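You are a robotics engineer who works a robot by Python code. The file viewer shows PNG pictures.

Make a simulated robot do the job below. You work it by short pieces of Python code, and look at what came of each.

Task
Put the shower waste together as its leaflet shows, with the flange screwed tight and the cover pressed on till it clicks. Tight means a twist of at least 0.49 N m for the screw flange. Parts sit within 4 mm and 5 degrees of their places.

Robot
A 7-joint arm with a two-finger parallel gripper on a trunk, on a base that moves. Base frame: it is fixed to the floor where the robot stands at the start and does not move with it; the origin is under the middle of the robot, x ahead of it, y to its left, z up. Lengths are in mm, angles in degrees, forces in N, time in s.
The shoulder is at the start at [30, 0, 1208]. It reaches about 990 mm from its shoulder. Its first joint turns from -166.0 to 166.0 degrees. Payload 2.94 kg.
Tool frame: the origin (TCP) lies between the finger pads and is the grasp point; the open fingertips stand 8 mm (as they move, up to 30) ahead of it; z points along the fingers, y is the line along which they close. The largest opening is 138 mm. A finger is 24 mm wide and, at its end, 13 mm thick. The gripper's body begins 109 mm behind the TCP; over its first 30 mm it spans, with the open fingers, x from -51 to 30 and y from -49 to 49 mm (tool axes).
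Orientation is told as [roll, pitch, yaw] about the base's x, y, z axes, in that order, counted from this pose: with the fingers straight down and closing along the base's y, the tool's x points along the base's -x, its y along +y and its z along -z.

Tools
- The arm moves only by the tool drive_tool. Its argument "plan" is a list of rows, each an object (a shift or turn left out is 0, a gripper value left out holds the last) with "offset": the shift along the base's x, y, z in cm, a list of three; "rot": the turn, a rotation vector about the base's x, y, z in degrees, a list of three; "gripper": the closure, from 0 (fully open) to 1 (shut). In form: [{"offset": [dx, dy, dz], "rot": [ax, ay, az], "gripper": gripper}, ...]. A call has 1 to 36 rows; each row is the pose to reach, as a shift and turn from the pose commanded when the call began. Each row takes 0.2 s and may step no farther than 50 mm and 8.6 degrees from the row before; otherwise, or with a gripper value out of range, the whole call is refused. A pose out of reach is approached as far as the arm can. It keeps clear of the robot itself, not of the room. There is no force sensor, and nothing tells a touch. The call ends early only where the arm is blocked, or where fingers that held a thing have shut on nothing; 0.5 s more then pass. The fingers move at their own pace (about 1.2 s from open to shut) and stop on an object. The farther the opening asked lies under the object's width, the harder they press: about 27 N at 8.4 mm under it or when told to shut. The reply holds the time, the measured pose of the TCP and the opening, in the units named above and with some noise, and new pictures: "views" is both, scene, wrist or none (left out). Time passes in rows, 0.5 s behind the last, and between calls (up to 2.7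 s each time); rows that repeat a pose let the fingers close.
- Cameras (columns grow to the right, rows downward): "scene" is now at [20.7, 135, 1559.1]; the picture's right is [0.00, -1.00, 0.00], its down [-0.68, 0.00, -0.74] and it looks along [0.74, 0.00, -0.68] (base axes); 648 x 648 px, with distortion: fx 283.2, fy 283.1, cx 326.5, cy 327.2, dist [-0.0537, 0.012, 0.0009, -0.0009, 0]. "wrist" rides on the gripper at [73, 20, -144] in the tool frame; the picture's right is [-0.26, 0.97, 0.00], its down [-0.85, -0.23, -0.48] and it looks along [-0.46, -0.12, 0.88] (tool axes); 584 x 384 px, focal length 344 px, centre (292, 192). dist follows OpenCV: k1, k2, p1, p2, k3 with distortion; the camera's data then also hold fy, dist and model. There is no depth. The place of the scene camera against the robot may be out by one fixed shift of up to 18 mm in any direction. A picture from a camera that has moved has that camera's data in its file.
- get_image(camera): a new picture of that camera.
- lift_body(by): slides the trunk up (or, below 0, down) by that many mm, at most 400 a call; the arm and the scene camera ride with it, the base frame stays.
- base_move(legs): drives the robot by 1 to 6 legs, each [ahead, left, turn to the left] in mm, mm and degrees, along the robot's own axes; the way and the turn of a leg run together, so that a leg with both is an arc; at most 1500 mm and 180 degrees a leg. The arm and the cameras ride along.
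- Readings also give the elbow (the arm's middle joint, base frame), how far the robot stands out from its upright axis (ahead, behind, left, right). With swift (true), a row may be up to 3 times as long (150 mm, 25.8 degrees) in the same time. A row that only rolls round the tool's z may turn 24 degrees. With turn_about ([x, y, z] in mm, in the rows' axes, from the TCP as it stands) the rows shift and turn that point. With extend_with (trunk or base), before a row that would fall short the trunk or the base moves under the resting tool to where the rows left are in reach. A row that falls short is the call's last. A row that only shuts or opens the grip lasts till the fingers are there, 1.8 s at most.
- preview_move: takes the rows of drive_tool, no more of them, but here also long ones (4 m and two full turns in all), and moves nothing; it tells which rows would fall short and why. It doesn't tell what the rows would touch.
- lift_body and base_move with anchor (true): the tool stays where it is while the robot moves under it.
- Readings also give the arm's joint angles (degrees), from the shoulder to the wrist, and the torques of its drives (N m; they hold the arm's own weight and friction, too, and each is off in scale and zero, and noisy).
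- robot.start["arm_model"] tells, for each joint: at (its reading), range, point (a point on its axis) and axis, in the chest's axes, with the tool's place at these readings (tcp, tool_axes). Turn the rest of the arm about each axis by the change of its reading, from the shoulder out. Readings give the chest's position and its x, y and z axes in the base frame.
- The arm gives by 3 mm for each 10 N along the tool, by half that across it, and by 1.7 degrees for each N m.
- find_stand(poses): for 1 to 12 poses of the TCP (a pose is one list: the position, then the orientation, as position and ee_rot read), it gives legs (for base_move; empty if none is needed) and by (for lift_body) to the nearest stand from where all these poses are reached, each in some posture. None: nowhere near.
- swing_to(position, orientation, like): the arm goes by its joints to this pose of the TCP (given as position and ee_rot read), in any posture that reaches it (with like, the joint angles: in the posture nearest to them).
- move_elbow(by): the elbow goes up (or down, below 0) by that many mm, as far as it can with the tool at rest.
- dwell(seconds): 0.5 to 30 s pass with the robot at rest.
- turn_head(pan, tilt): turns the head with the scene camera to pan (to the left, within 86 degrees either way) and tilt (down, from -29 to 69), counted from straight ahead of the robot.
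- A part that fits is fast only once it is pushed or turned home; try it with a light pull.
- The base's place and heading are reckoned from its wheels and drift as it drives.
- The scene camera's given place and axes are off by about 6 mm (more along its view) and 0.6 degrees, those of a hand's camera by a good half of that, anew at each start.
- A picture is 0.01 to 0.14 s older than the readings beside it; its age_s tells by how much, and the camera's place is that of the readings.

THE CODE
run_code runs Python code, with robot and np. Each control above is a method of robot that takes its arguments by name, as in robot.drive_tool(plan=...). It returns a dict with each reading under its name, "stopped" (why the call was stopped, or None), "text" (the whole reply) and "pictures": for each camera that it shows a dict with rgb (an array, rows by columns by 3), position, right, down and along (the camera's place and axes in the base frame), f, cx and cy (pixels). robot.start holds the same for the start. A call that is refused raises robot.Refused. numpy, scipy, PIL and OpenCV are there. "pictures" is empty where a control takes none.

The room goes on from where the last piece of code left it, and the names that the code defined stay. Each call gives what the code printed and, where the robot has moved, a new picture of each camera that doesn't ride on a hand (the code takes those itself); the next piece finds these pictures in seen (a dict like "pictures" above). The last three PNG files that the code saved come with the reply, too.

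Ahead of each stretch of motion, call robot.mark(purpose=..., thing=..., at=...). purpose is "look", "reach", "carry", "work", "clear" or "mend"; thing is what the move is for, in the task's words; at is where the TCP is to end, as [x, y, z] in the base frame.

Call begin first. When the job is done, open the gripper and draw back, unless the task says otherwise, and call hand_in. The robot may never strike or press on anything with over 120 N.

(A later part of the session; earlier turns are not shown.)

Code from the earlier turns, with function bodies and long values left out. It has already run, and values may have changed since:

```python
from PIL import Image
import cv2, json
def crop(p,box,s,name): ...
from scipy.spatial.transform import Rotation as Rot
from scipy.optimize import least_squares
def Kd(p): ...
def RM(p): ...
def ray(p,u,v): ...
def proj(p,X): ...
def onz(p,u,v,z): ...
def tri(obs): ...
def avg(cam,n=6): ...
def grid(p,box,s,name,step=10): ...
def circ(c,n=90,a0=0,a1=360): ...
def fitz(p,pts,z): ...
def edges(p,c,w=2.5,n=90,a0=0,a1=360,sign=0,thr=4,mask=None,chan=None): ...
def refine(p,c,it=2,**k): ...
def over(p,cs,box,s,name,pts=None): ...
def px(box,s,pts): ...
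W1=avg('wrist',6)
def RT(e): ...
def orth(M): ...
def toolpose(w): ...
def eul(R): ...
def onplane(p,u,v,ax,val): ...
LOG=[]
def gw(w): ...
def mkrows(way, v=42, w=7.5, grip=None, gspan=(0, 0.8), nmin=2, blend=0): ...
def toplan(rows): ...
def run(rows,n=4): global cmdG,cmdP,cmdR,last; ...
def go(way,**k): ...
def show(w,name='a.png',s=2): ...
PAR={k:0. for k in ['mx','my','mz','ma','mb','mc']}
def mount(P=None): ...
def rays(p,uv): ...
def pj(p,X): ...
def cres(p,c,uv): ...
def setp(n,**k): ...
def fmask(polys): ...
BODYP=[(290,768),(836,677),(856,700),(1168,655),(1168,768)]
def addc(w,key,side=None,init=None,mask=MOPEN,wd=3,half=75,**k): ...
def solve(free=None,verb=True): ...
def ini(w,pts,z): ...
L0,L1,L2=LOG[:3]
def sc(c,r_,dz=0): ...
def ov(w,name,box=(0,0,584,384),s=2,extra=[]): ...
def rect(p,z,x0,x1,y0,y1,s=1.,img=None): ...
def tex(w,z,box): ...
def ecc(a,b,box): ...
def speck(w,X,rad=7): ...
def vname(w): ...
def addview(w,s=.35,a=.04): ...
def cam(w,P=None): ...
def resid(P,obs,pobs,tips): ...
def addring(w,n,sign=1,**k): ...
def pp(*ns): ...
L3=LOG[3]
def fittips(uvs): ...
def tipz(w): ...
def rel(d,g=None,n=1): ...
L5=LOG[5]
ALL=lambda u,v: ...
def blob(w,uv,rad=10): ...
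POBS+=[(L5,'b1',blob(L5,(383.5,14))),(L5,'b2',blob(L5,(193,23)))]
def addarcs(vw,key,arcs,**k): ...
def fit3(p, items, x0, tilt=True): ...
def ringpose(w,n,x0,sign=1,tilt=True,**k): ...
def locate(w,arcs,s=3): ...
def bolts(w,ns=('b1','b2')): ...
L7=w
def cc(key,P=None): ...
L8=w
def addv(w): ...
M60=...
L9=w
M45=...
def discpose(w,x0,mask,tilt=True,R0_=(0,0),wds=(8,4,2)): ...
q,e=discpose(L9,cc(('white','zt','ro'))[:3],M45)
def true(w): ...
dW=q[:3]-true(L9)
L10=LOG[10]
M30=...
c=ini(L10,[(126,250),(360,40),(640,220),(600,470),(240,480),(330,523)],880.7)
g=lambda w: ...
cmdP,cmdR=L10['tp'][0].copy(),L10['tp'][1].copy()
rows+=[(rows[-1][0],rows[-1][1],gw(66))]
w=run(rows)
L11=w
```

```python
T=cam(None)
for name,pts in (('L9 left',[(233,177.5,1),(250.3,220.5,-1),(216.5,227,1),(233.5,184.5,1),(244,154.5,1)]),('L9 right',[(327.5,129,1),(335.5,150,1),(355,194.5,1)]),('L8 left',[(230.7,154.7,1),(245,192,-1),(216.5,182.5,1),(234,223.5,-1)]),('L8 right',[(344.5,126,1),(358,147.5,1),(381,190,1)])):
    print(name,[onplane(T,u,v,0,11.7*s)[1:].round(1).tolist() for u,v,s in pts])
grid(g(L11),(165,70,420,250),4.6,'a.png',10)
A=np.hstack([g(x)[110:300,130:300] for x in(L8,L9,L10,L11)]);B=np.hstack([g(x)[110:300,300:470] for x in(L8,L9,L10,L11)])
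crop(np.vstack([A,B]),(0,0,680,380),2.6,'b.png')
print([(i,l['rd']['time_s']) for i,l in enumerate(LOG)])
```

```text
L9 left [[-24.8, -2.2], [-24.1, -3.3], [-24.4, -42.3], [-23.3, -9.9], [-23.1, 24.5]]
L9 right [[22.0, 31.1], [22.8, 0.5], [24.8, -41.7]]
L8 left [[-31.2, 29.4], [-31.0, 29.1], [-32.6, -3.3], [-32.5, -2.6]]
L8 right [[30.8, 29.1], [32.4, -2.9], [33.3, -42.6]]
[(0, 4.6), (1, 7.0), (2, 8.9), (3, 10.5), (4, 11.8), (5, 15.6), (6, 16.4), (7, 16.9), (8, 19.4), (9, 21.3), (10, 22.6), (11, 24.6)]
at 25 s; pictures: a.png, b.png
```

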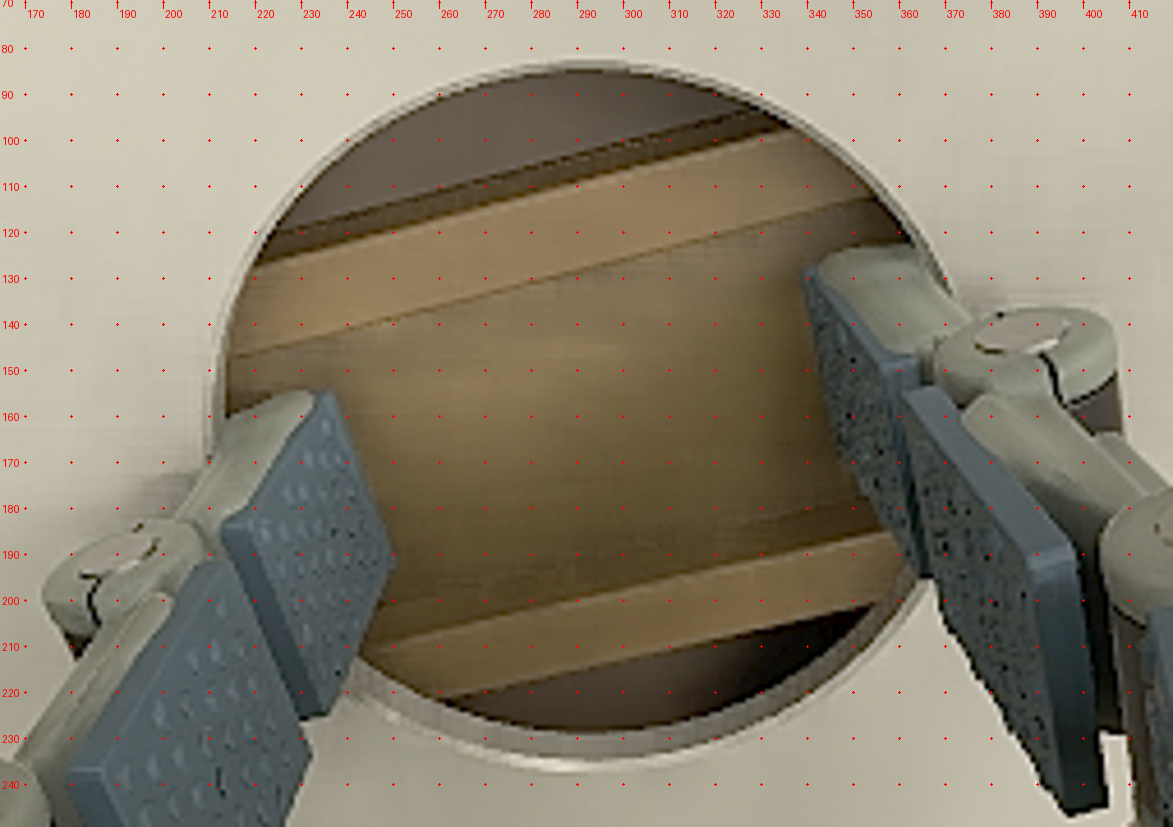

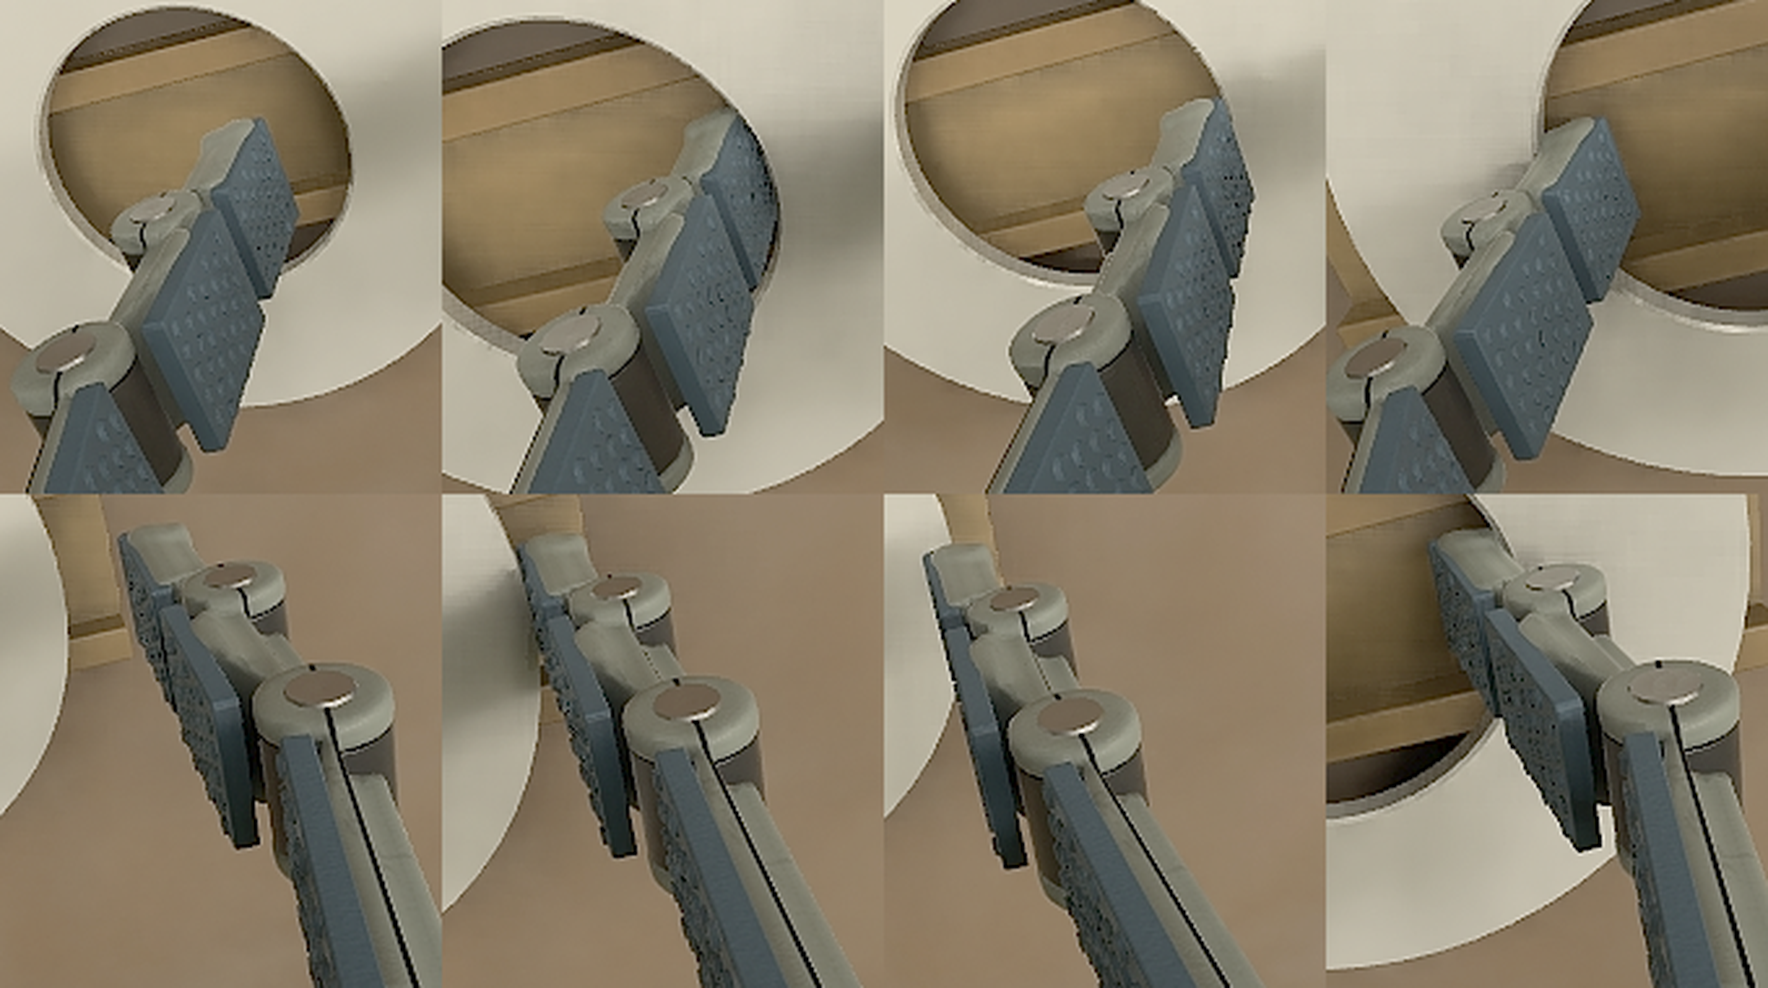

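```python
def side(w,x,y0,y1,z0,z1,s=.1):
    Y,Z=np.meshgrid(np.arange(y0,y1,s),np.arange(z0,z1,s)); uv=pj(T,np.c_[np.full(Y.size,x),Y.ravel(),Z.ravel()]).reshape(*Y.shape,2).astype(np.float32)
    a=cv2.remap(g(w),uv[...,0],uv[...,1],cv2.INTER_CUBIC); a[::50,::50]=[255,0,0];a[1::50,::50]=[255,0,0];a[::50,1::50]=[255,0,0]; return a
Image.fromarray(np.vstack([side(L8,10.5,-55,55,-15,35),side(L11,10.5,-55,55,-15,35)])).save('a.png')
Image.fromarray(np.hstack([side(L3,10.5,-85,-50,-30,20,.05),side(L3,10.5,50,85,-30,20,.05)])).save('b.png')
M66=fmask([[(224,750),(280,560),(254,520),(290,475),(335,468),(362,430),(346,400),(372,370),(408,362),(428,316),(474,306),(504,385),(468,470),(422,574),(400,605),(376,768),(226,768)],[(678,255),(728,244),(755,272),(818,280),(835,345),(918,360),(922,460),(998,685),(868,700),(820,500),(790,496),(690,340)],BODYP])
addv(L11); p=cam(L11)
c=ini(L11,[(247,270),(390,5),(780,5),(926,260),(590,586)],879.5); c,e=refine(p,c,sign=-1,mask=M66); print('outer',c)
for z in(878.5,879.5): print('chamfer top',fitz(p,px((165,70),4.6,[(580,58),(204,420),(580,772),(850,160),(300,180),(450,745)]),z))
for z in(877,878):print('land top',fitz(p,px((165,70),4.6,[(580,69),(580,755),(843,167),(308,187),(440,728)]),z))
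for z in(872,873):print('land bottom',fitz(p,px((165,70),4.6,[(226,400),(580,730),(830,620),(400,682)]),z))
print(np.array([onz(p,u/2-.25,v/2-.25,872.5)[:2] for u,v in [(183,323),(199,355),(950,165)]]).ravel())
```

```text
outer [ 761.61 -426.94  879.5    85.5 ]
chamfer top [ 761.8  -427.12  878.5    43.19]
chamfer top [ 761.37 -426.99  879.5    42.92]
land top [ 761.72 -427.33  877.     41.99]
land top [ 761.3  -427.2   878.     41.74]
land bottom [ 762.24 -429.27  872.     40.1 ]
land bottom [ 761.82 -429.12  873.     39.86]
[ 728.84 -529.31  738.41 -530.36  746.88 -331.56]
at 25 s; pictures: a.png, b.png
```

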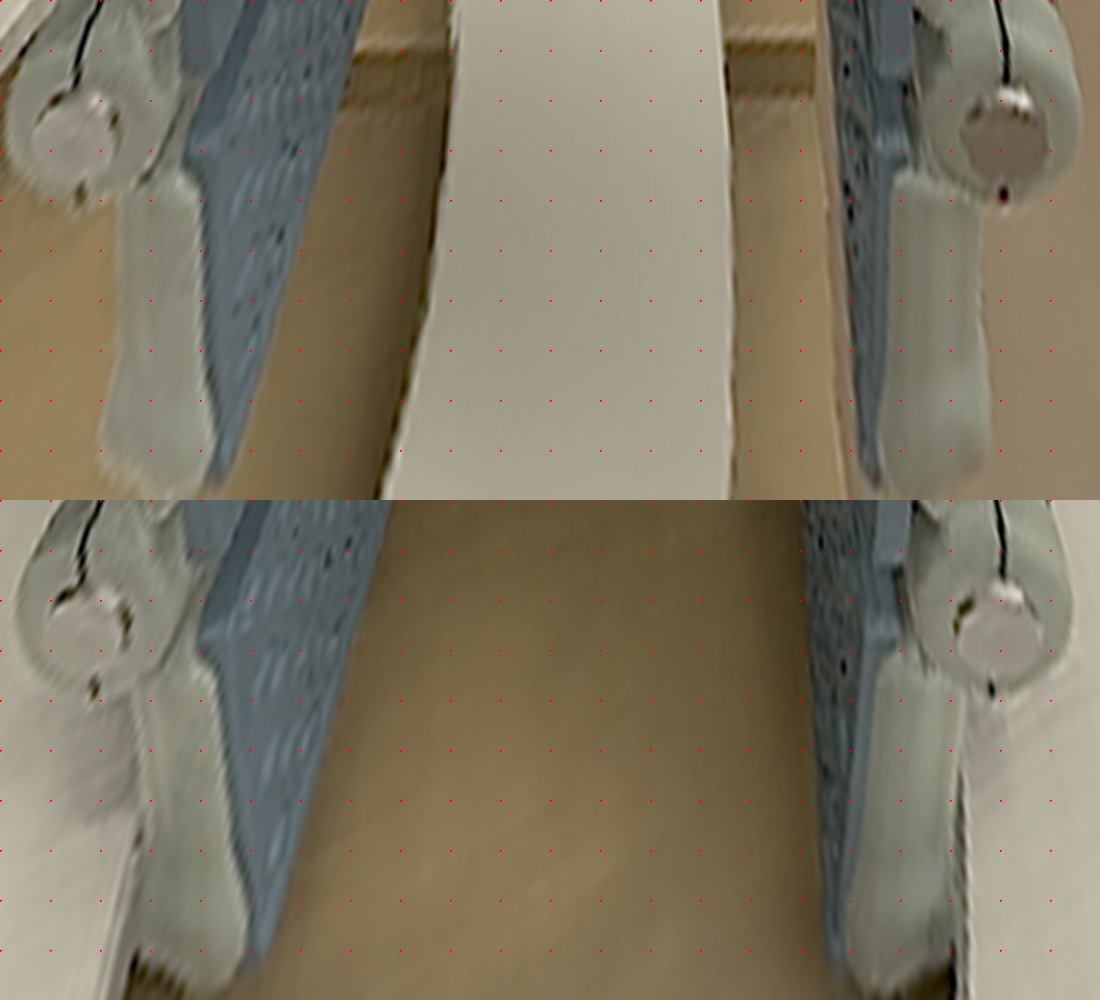

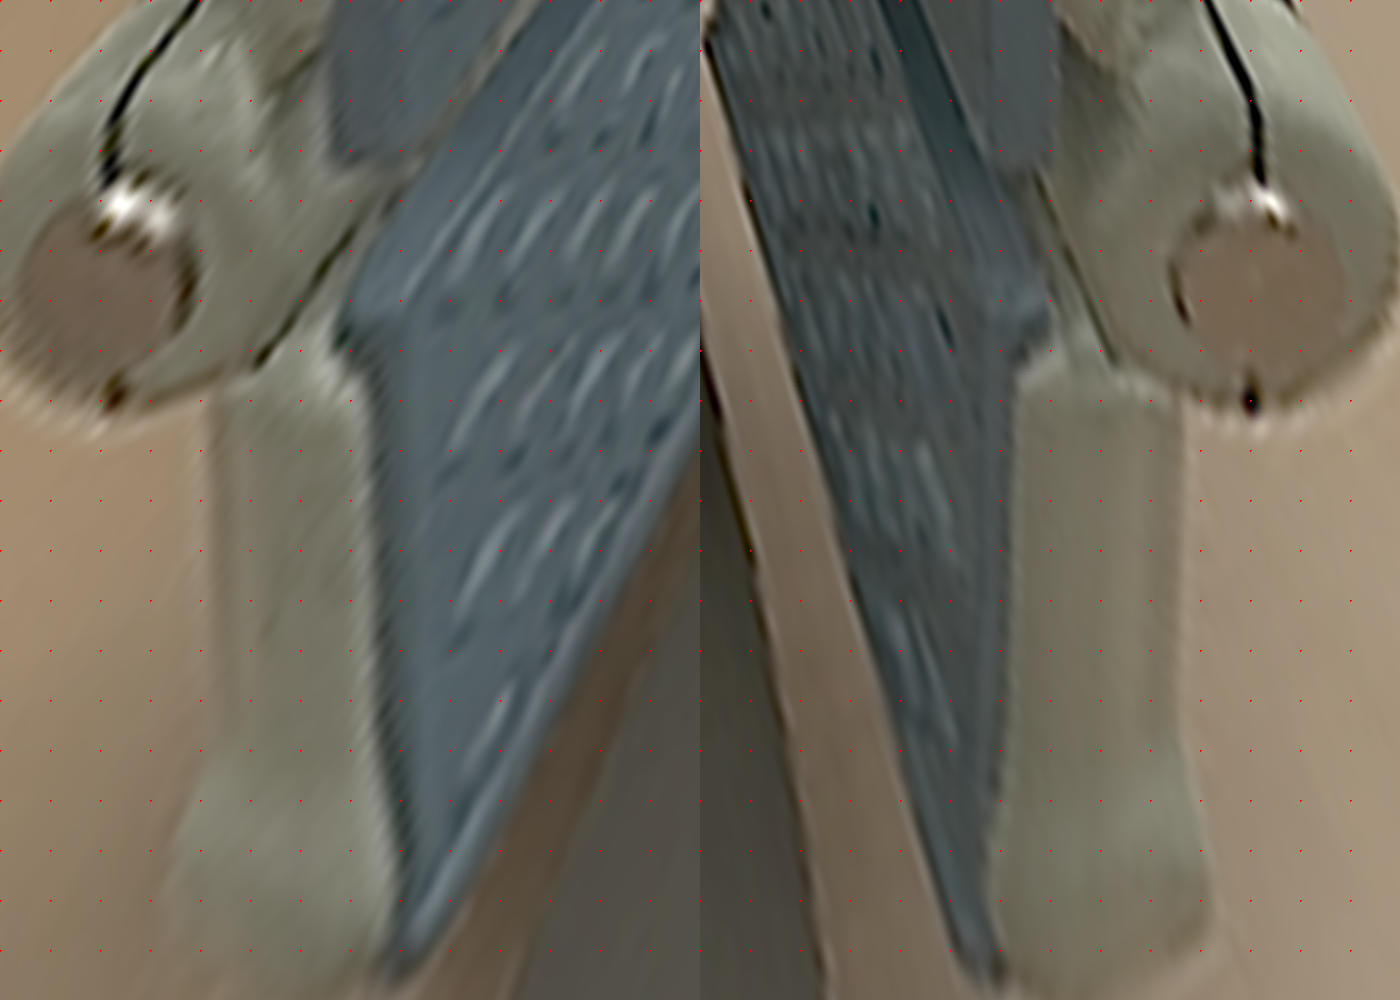

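```python
robot.mark(purpose='mend',thing='white tray disc',at=[759.4,-427,908])
p=cmdP.copy()
w=run([(p+[0,0,-1.5],cmdR,gw(76)),(p+[0,0,-2],cmdR,gw(76)),(p+[0,0,3],cmdR,gw(76)),(p+[0,0,9],cmdR,gw(76))]); L12=w; show(w); addv(w)
c=ini(L11,[(247,270),(390,5),(780,5),(926,260),(590,586)],879.5)
print(discpose(L11,c[:3],M66),discpose(w,c[:3]+[0,0,5],M66,wds=(12,4,2)))
```

```text
# 12 rows 4 stopped None cmd [ 759.4 -427.3  907.5] [ 0.  0. -2.] 
  is [ 759.5  -427.45  909.2 ] [ 0.06 -0.34 -2.12] read [759.1, -427.5, 909.7] w 75.6 
  q [24.7, 63.9, -20.6, 61.1, 22.0, 58.2, -43.9] tq [-0.61, -20.26, -2.87, -6.22, -0.12, 0.07, 0.05] chest [197.9, -57.2, 1206.8]
(array([ 761.27, -426.46,  881.06,   -0.37,    0.28]), 0.44) (array([ 759.6 , -426.71,  881.  ,   -0.47,    0.33]), 0.35)
at 26 s; pictures: scene, a.png
```

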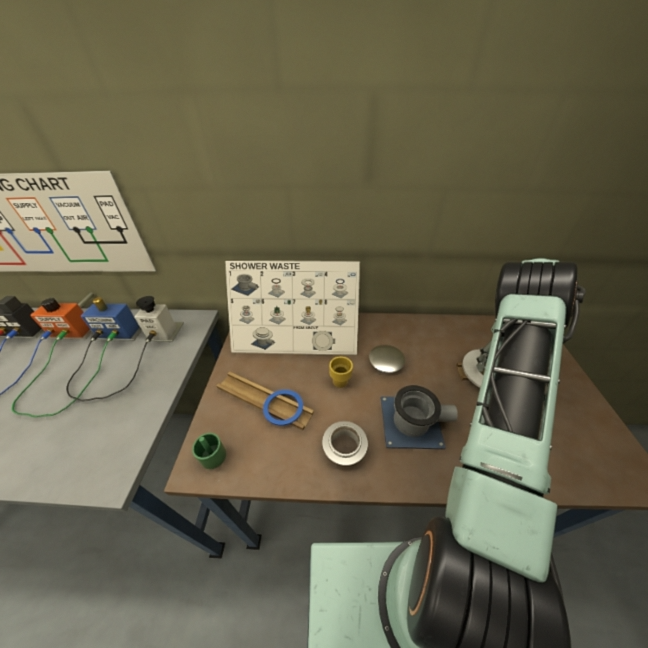

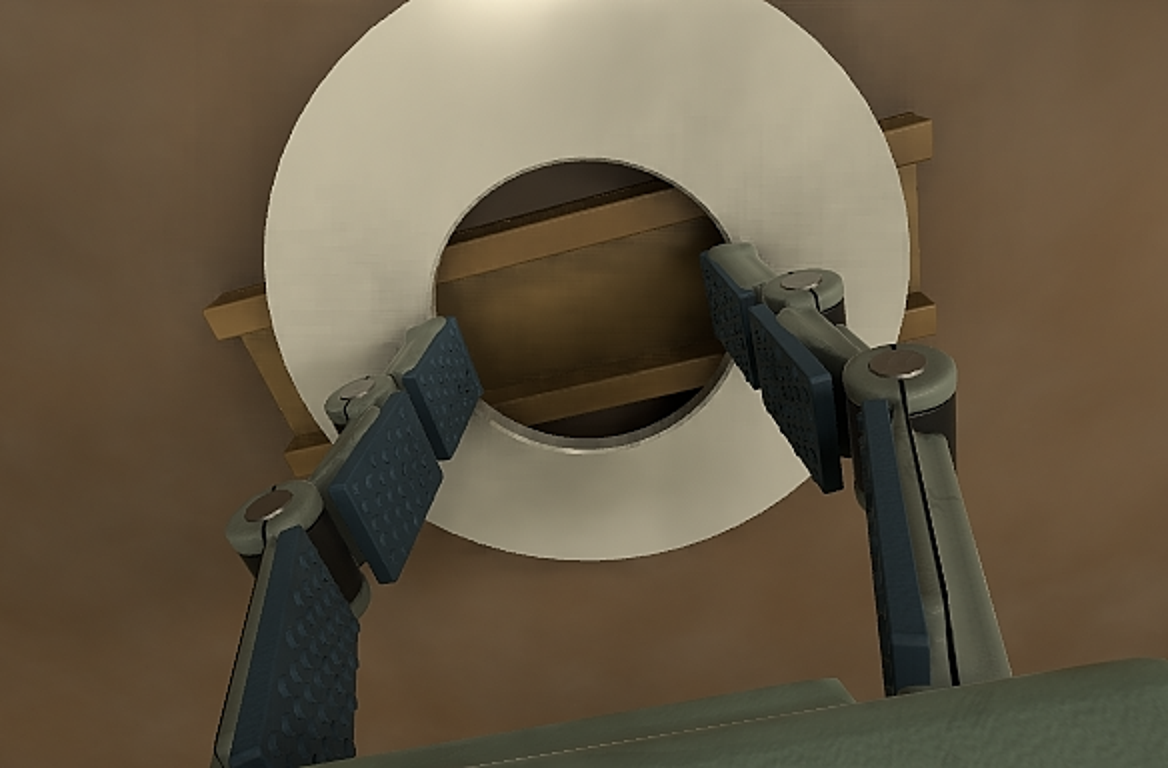

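```python
robot.mark(purpose='mend',thing='white tray disc',at=[761.8,-364,894])
p=cmdP.copy()
rows=mkrows([(p+[0,3,15],-2),([761,-395,930],-2),([761.8,-366,920],-2),([761.8,-364,892.8],-2)],v=22,grip=gw(60),gspan=(0.1,.5))
rows+=[(rows[-1][0],rows[-1][1],gw(30))]
w=run(rows); L13=w; show(w); addv(w); cam(w)
print(discpose(w,[759.6,-426.7,880.7],M45))
```

```text
# 13 rows 8 stopped None cmd [ 761.8 -364.   892.8] [ 0.  0. -2.] 
  is [ 762.02 -363.9   891.99] [-0.16  0.11 -2.16] read [761.5, -364.8, 892.9] w 44.0 
  q [18.6, 60.5, -19.7, 71.2, 21.7, 51.9, -40.3] tq [-0.33, -20.54, -2.8, -6.13, -0.06, 0.15, -0.03] chest [198.2, -57.4, 1206.7]
(array([ 759.4 , -426.31,  879.33,   -0.14,    0.14]), 0.25)
at 28 s; pictures: scene, a.png
```

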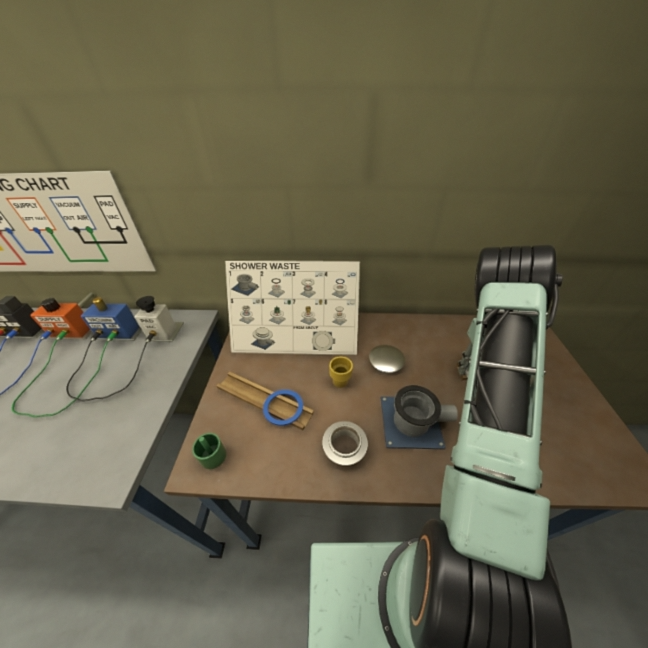

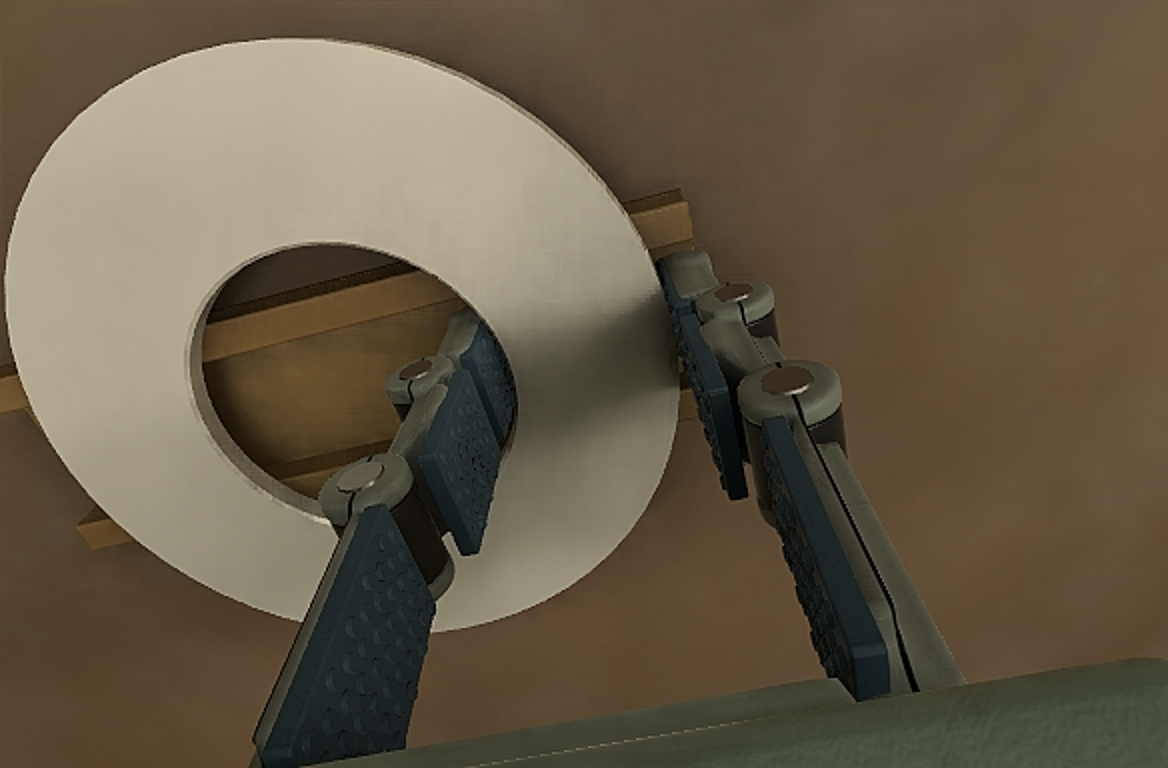

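```python
dW=discpose(L13,[759.6,-426.7,880.7],M45)[0][:3]-true(L13)
robot.mark(purpose='carry',thing='white tray disc',at=[602.6,-80,968])
w=go([(cmdP+[0,0,18],-2)],v=8); L14=w; cam(w); q,e=discpose(w,true(w)+dW,M45,wds=(14,8,4,2)); print(q,e,true(w)+dW,dW); show(w)
```

```text
# 14 rows 4 stopped None cmd [ 761.8 -364.   910.8] [ 0.  0. -2.] 
  is [ 761.95 -363.38  911.7 ] [ 0.02 -0.03 -2.26] read [761.9, -363.6, 912.8] w 44.0 
  q [17.8, 58.9, -21.2, 71.5, 22.6, 53.8, -40.8] tq [-0.09, -21.44, -3.14, -6.61, -0.14, -0.04, -0.04] chest [198.2, -57.5, 1206.4]
[ 759.26 -425.74  898.84    0.      0.06] 0.24 [ 759.33 -425.79  899.05] [ -2.62 -62.41 -12.65]
at 29 s; pictures: scene, a.png
```

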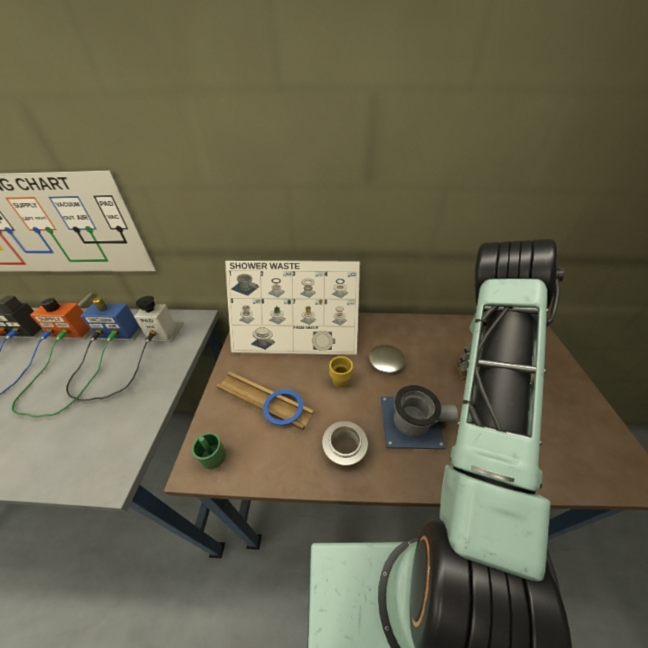

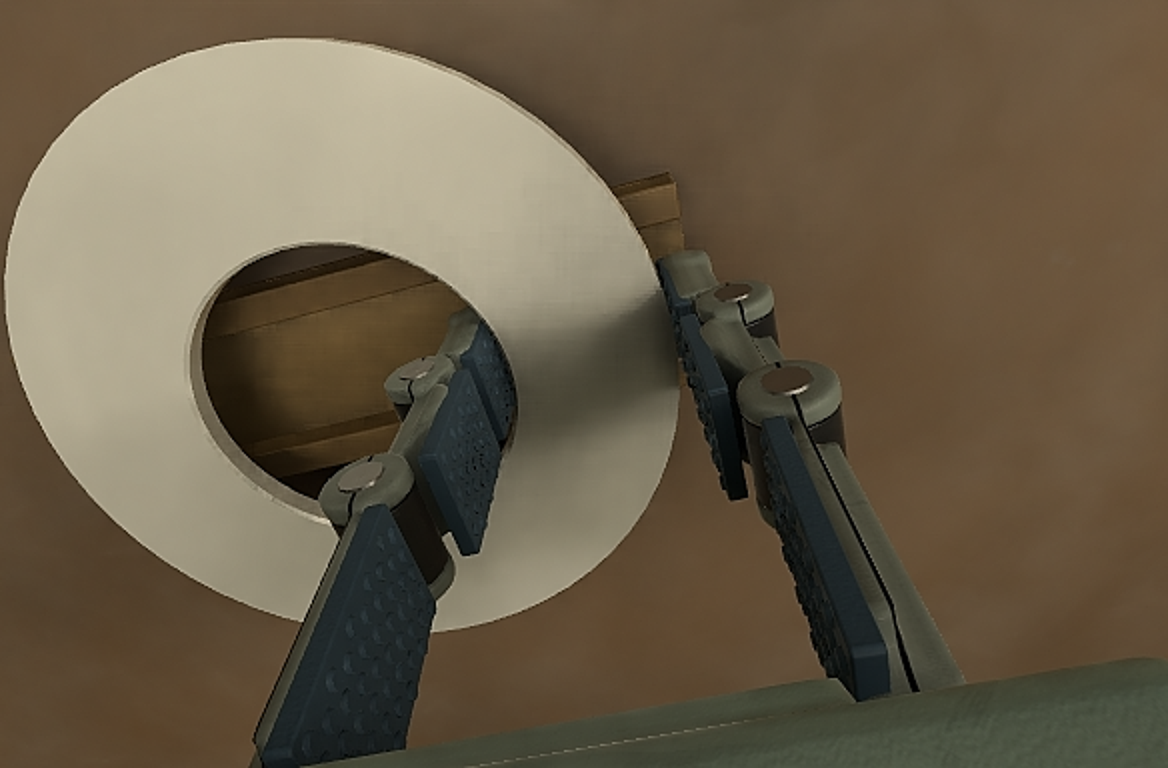

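```python
w=go([([757,-355,960],-2),([715,-285,1008],-2),([620,-110,1010],-2),([603.1,-81.1,992],-2)],v=32); L15=w; addv(w); show(w)
bolts(w); locate(w,[(('fl','zt','ro'),[(-150,100,dict(sign=-1,mask=M45))])])
q,e=discpose(w,true(w)+dW,M45,wds=(4,2)); print(q,e,true(w)+dW)
ov(w,'b.png',extra=[cc(('rb','zt','ro')),cc(('rb','zt','ri')),cc(('body','zt','ri'))])
```

```text
# 15 rows 15 stopped None cmd [603.1 -81.1 992. ] [ 0.  0. -2.] 
  is [603.56 -81.31 992.41] [ 0.09  0.1  -2.18] read [602.0, -81.4, 992.6] w 44.0 
  q [-17.5, 20.9, -23.8, 126.6, 14.6, 35.1, -14.8] tq [-0.83, -11.59, -1.68, -5.12, -0.11, 0.09, 0.02] chest [198.3, -57.4, 1206.9]
b1 [ 0.3  -0.52]
b2 [14.2  -3.63]
v15.x=-0.02; v15.y=-0.53; v15.z=2.10; v15.a=-0.02; v15.b=0.00; v15.c=0.04
[ 600.97 -144.19  981.63    0.07    0.23] 0.27 [ 600.92 -144.25  981.86]
at 33 s; pictures: scene, a.png, b.png
```

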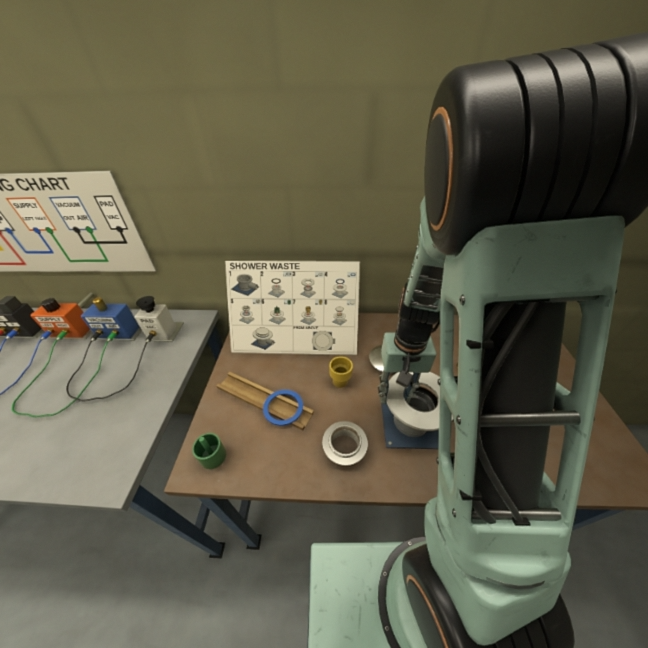

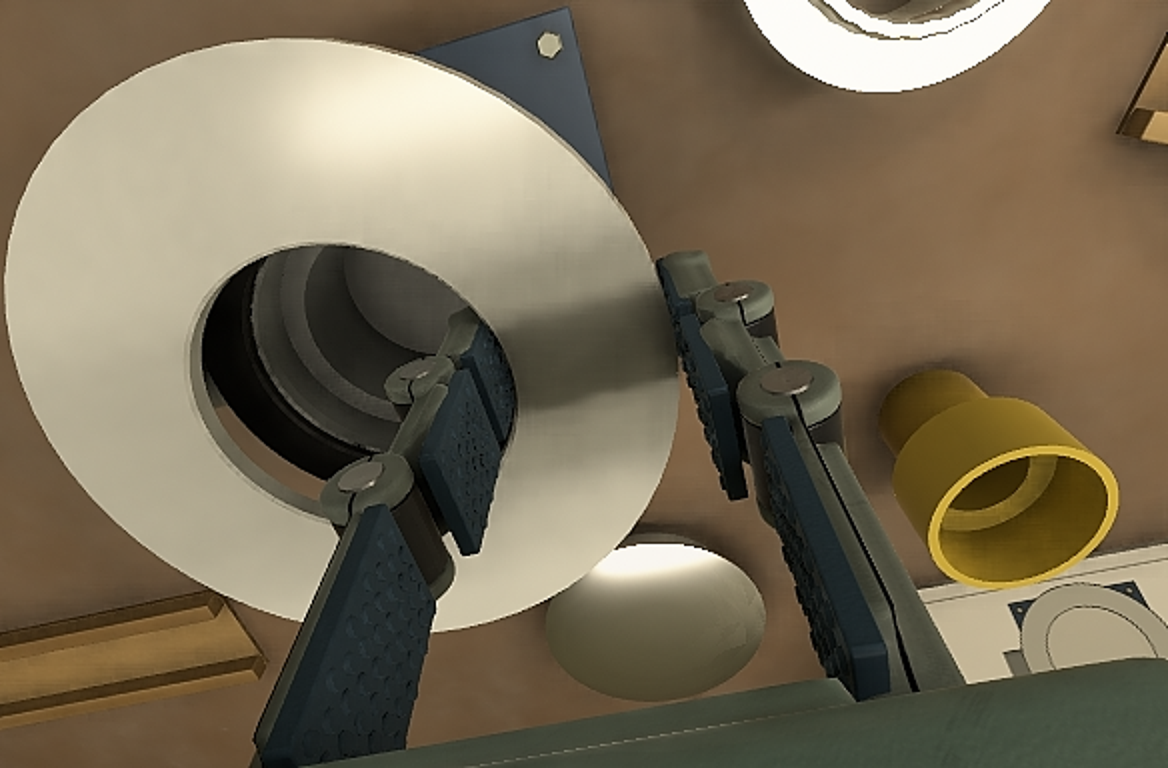

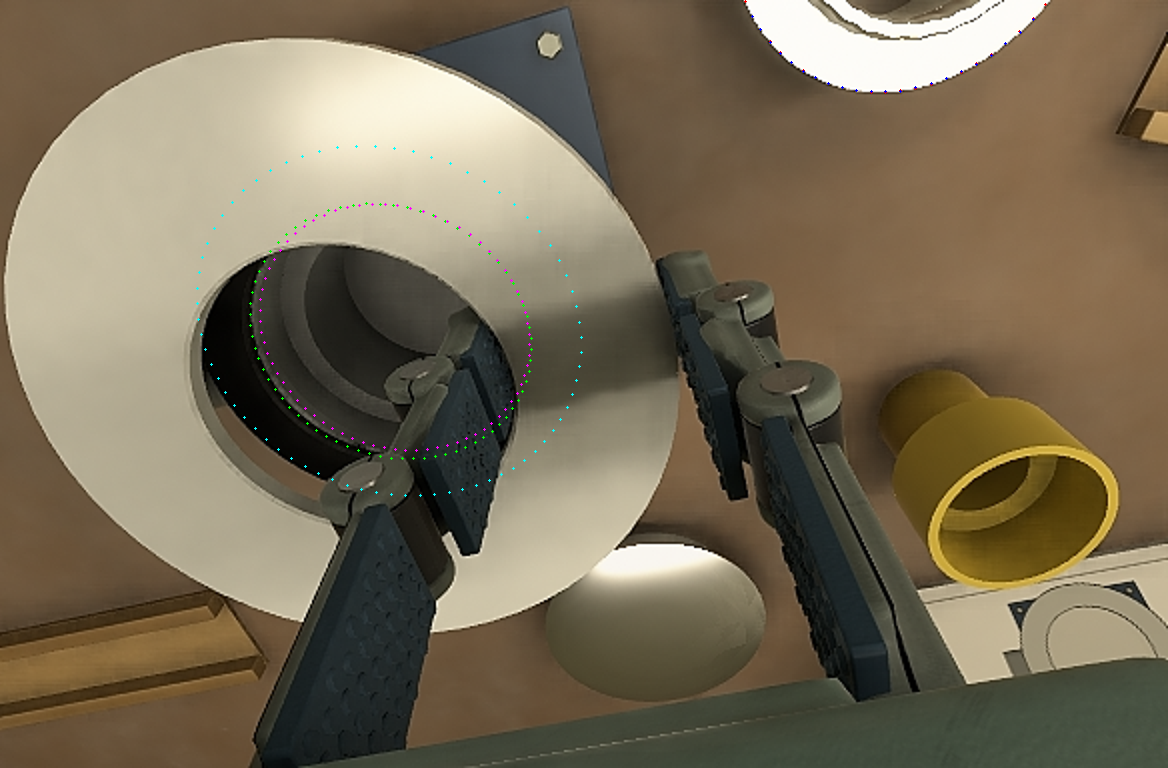

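```python
POBS[:]=[o for o in POBS if not(o[0] is L15 and o[1]=='b2')]; PAR['v15.z']=0
addc(L15,('yel','zt','ro'),init=ini(L15,[(929,540),(1050,446),(1119,495),(1000,589)],937),sign=-1,mask=M45,wd=2)
addarcs(L15,('rb','zt','ro'),[(-65,-25,dict(sign=1))],w=4)
solve(verb=False);pp('mx','my','mz','ma','mb','mc','body','rb','tab','white','fl','yel','v15')
q,e=discpose(L15,true(L15)+dW,M45,wds=(4,2)); print(q,e,true(L15))
g2=lambda w,ga=.5:(255*(w['rgb']/255)**ga).astype(np.uint8)
grid(g2(L7),(200,75,390,250),6,'a.png',10); grid(g2(L5),(200,75,390,250),6,'b.png',10)
over(dict(cam(L15),rgb=g2(L15)),[cc(('rb','zt','ro')),cc(('rb','zt','ri')),cc(('body','zt','ri'))],(85,110,270,270),6,'c.png')
```

```text
mx=-3.70; my=-1.59; mz=1.37; ma=0.03; mb=0.40; mc=-0.25; body.x=600.52; body.y=-142.24; body.zt=942.93; body.ro=57.84; body.ri=41.22; white.x=761.00; white.y=-430.61; white.zt=880.66; white.ro=84.73; white.ri=42.37; fl.x=530.05; fl.y=41.07; fl.zt=894.08; fl.ro=55.15; yel.x=735.61; yel.y=44.03; yel.zt=937.86; yel.ro=33.01; yel.ri=29.00; tab.z=857.56; fl.bias=-0.01; rb.x=600.38; rb.y=-142.35; white.zb=873.09; v15.x=0.26; v15.y=0.05; v15.z=0.25; v15.a=-0.01; v15.b=-0.00; v15.c=0.02
[ 601.26 -143.64  979.73    0.07    0.23] 0.27 [603.82 -81.26 992.66]
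at 33 s; pictures: a.png, b.png, c.png
```

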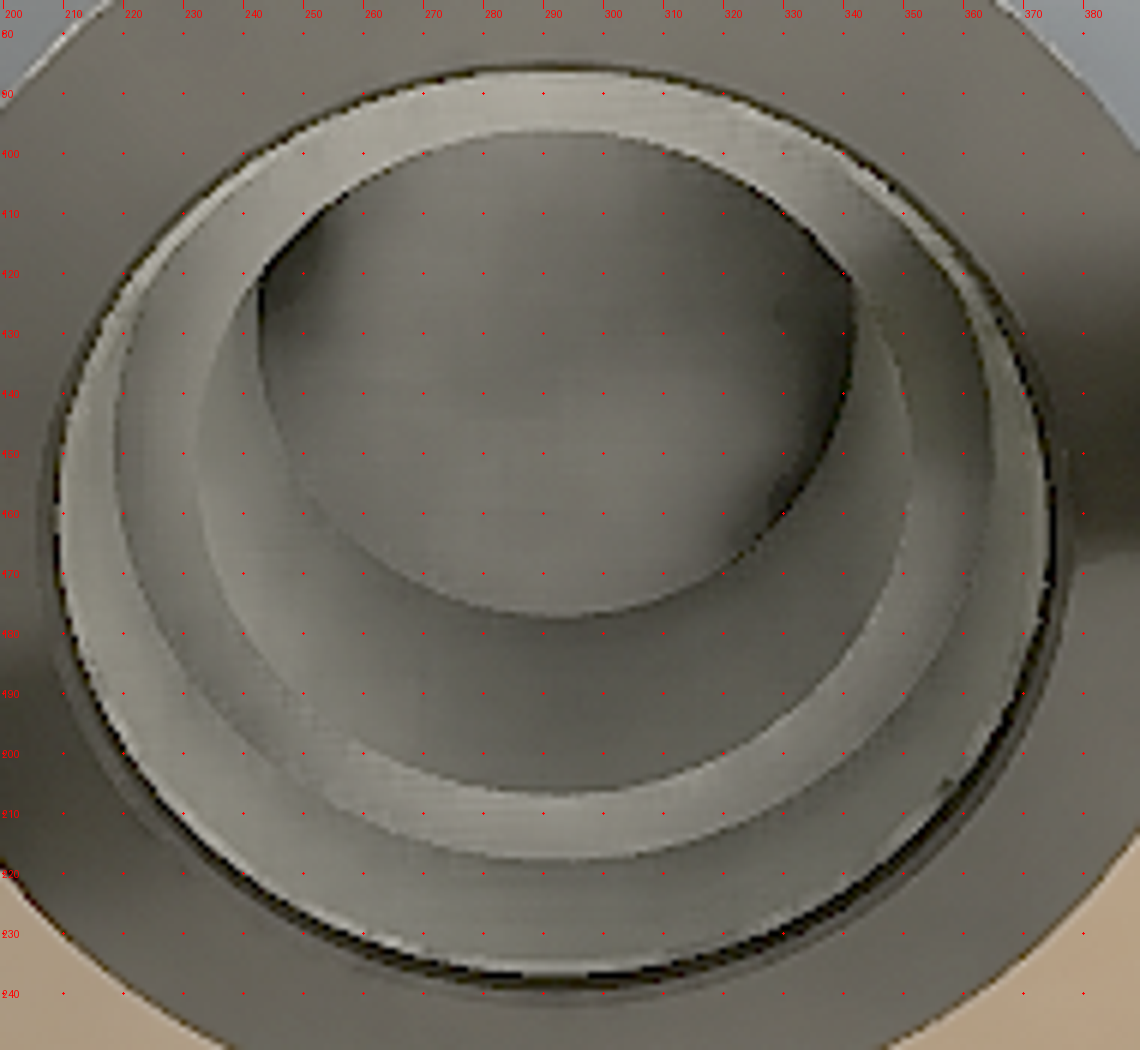

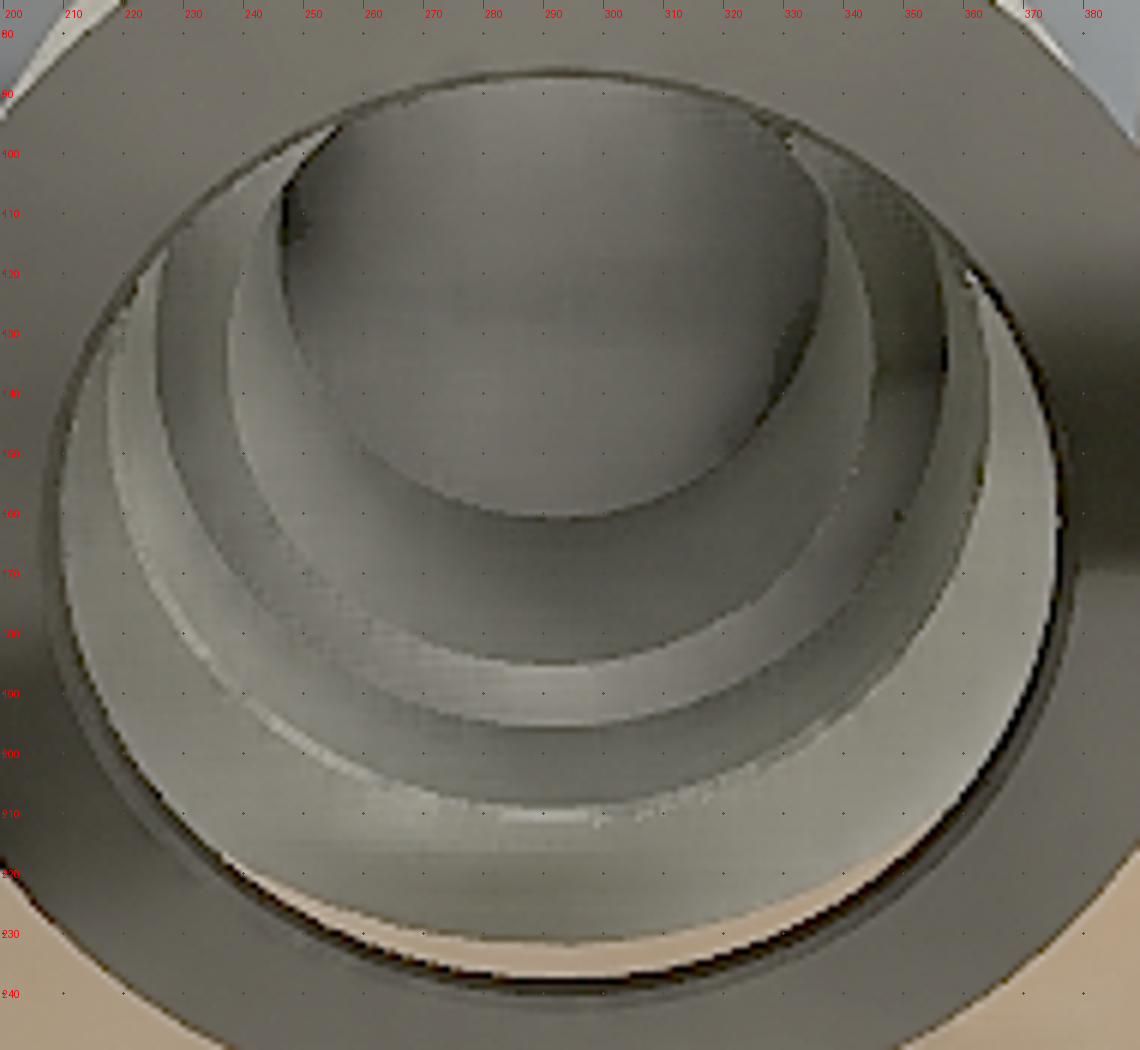

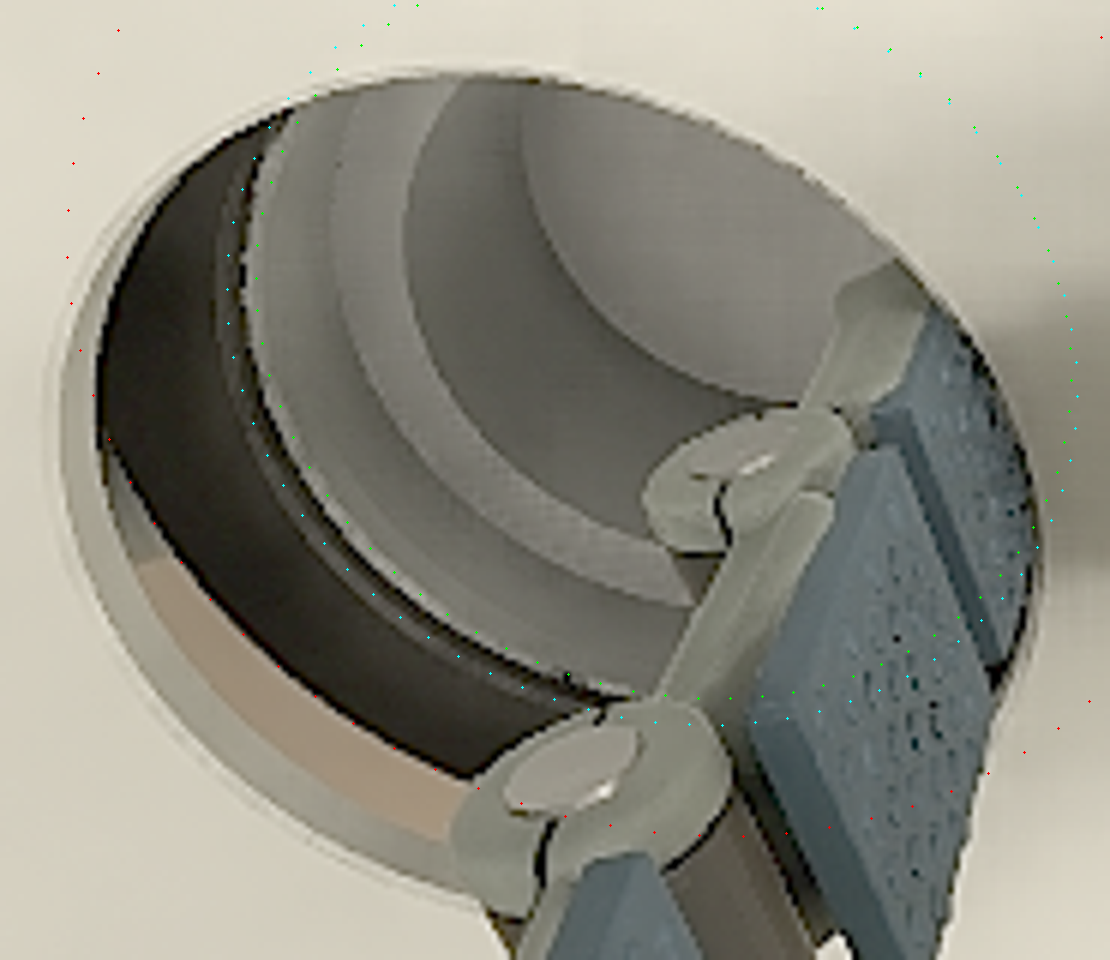

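```python
def zr(obs,xy,z0,r0):
    s=least_squares(lambda q:np.concatenate([cres(cam(w),[xy[0],xy[1],q[0],q[1]],np.array(p_)) for w,p_ in obs]),[z0,r0]); return s.x,np.abs(s.fun).max().round(1)
B=cc(('body','zt','ro'))[:2]; b=(200,75)
print('ledge outer',zr([(L7,px(b,6,[(116,450),(994,450),(560,859),(240,735),(870,740)])),(L5,px(b,6,[(157,350),(948,350),(560,728)]))],B,925,40))
print('ledge inner',zr([(L7,px(b,6,[(197,460),(911,460),(560,794),(555,130)])),(L5,px(b,6,[(228,360),(876,360),(560,664)]))],B,925,33))
print('floor',zr([(L7,px(b,6,[(258,320),(857,320),(560,617)])),(L5,px(b,6,[(280,230),(828,230),(560,518)]))],B,880,33))
print('chamfer low',zr([(L5,px(b,6,[(120,420),(560,807),(985,410)]))],B,942,40))
grid(g2(L0,.8),(400,10,525,130),8,'a.png',10); grid(g2(L7,.8),(505,0,584,95),10,'b.png',10); grid(g2(L15,.8),(365,0,535,55),7,'c.png',10)
```

```text
ledge outer (array([925.26,  40.71]), np.float64(0.4))
ledge inner (array([924.53,  33.27]), np.float64(0.6))
floor (array([883.41,  33.19]), np.float64(0.3))
chamfer low (array([941.17,  41.6 ]), np.float64(0.1))
at 33 s; pictures: a.png, b.png, c.png
```

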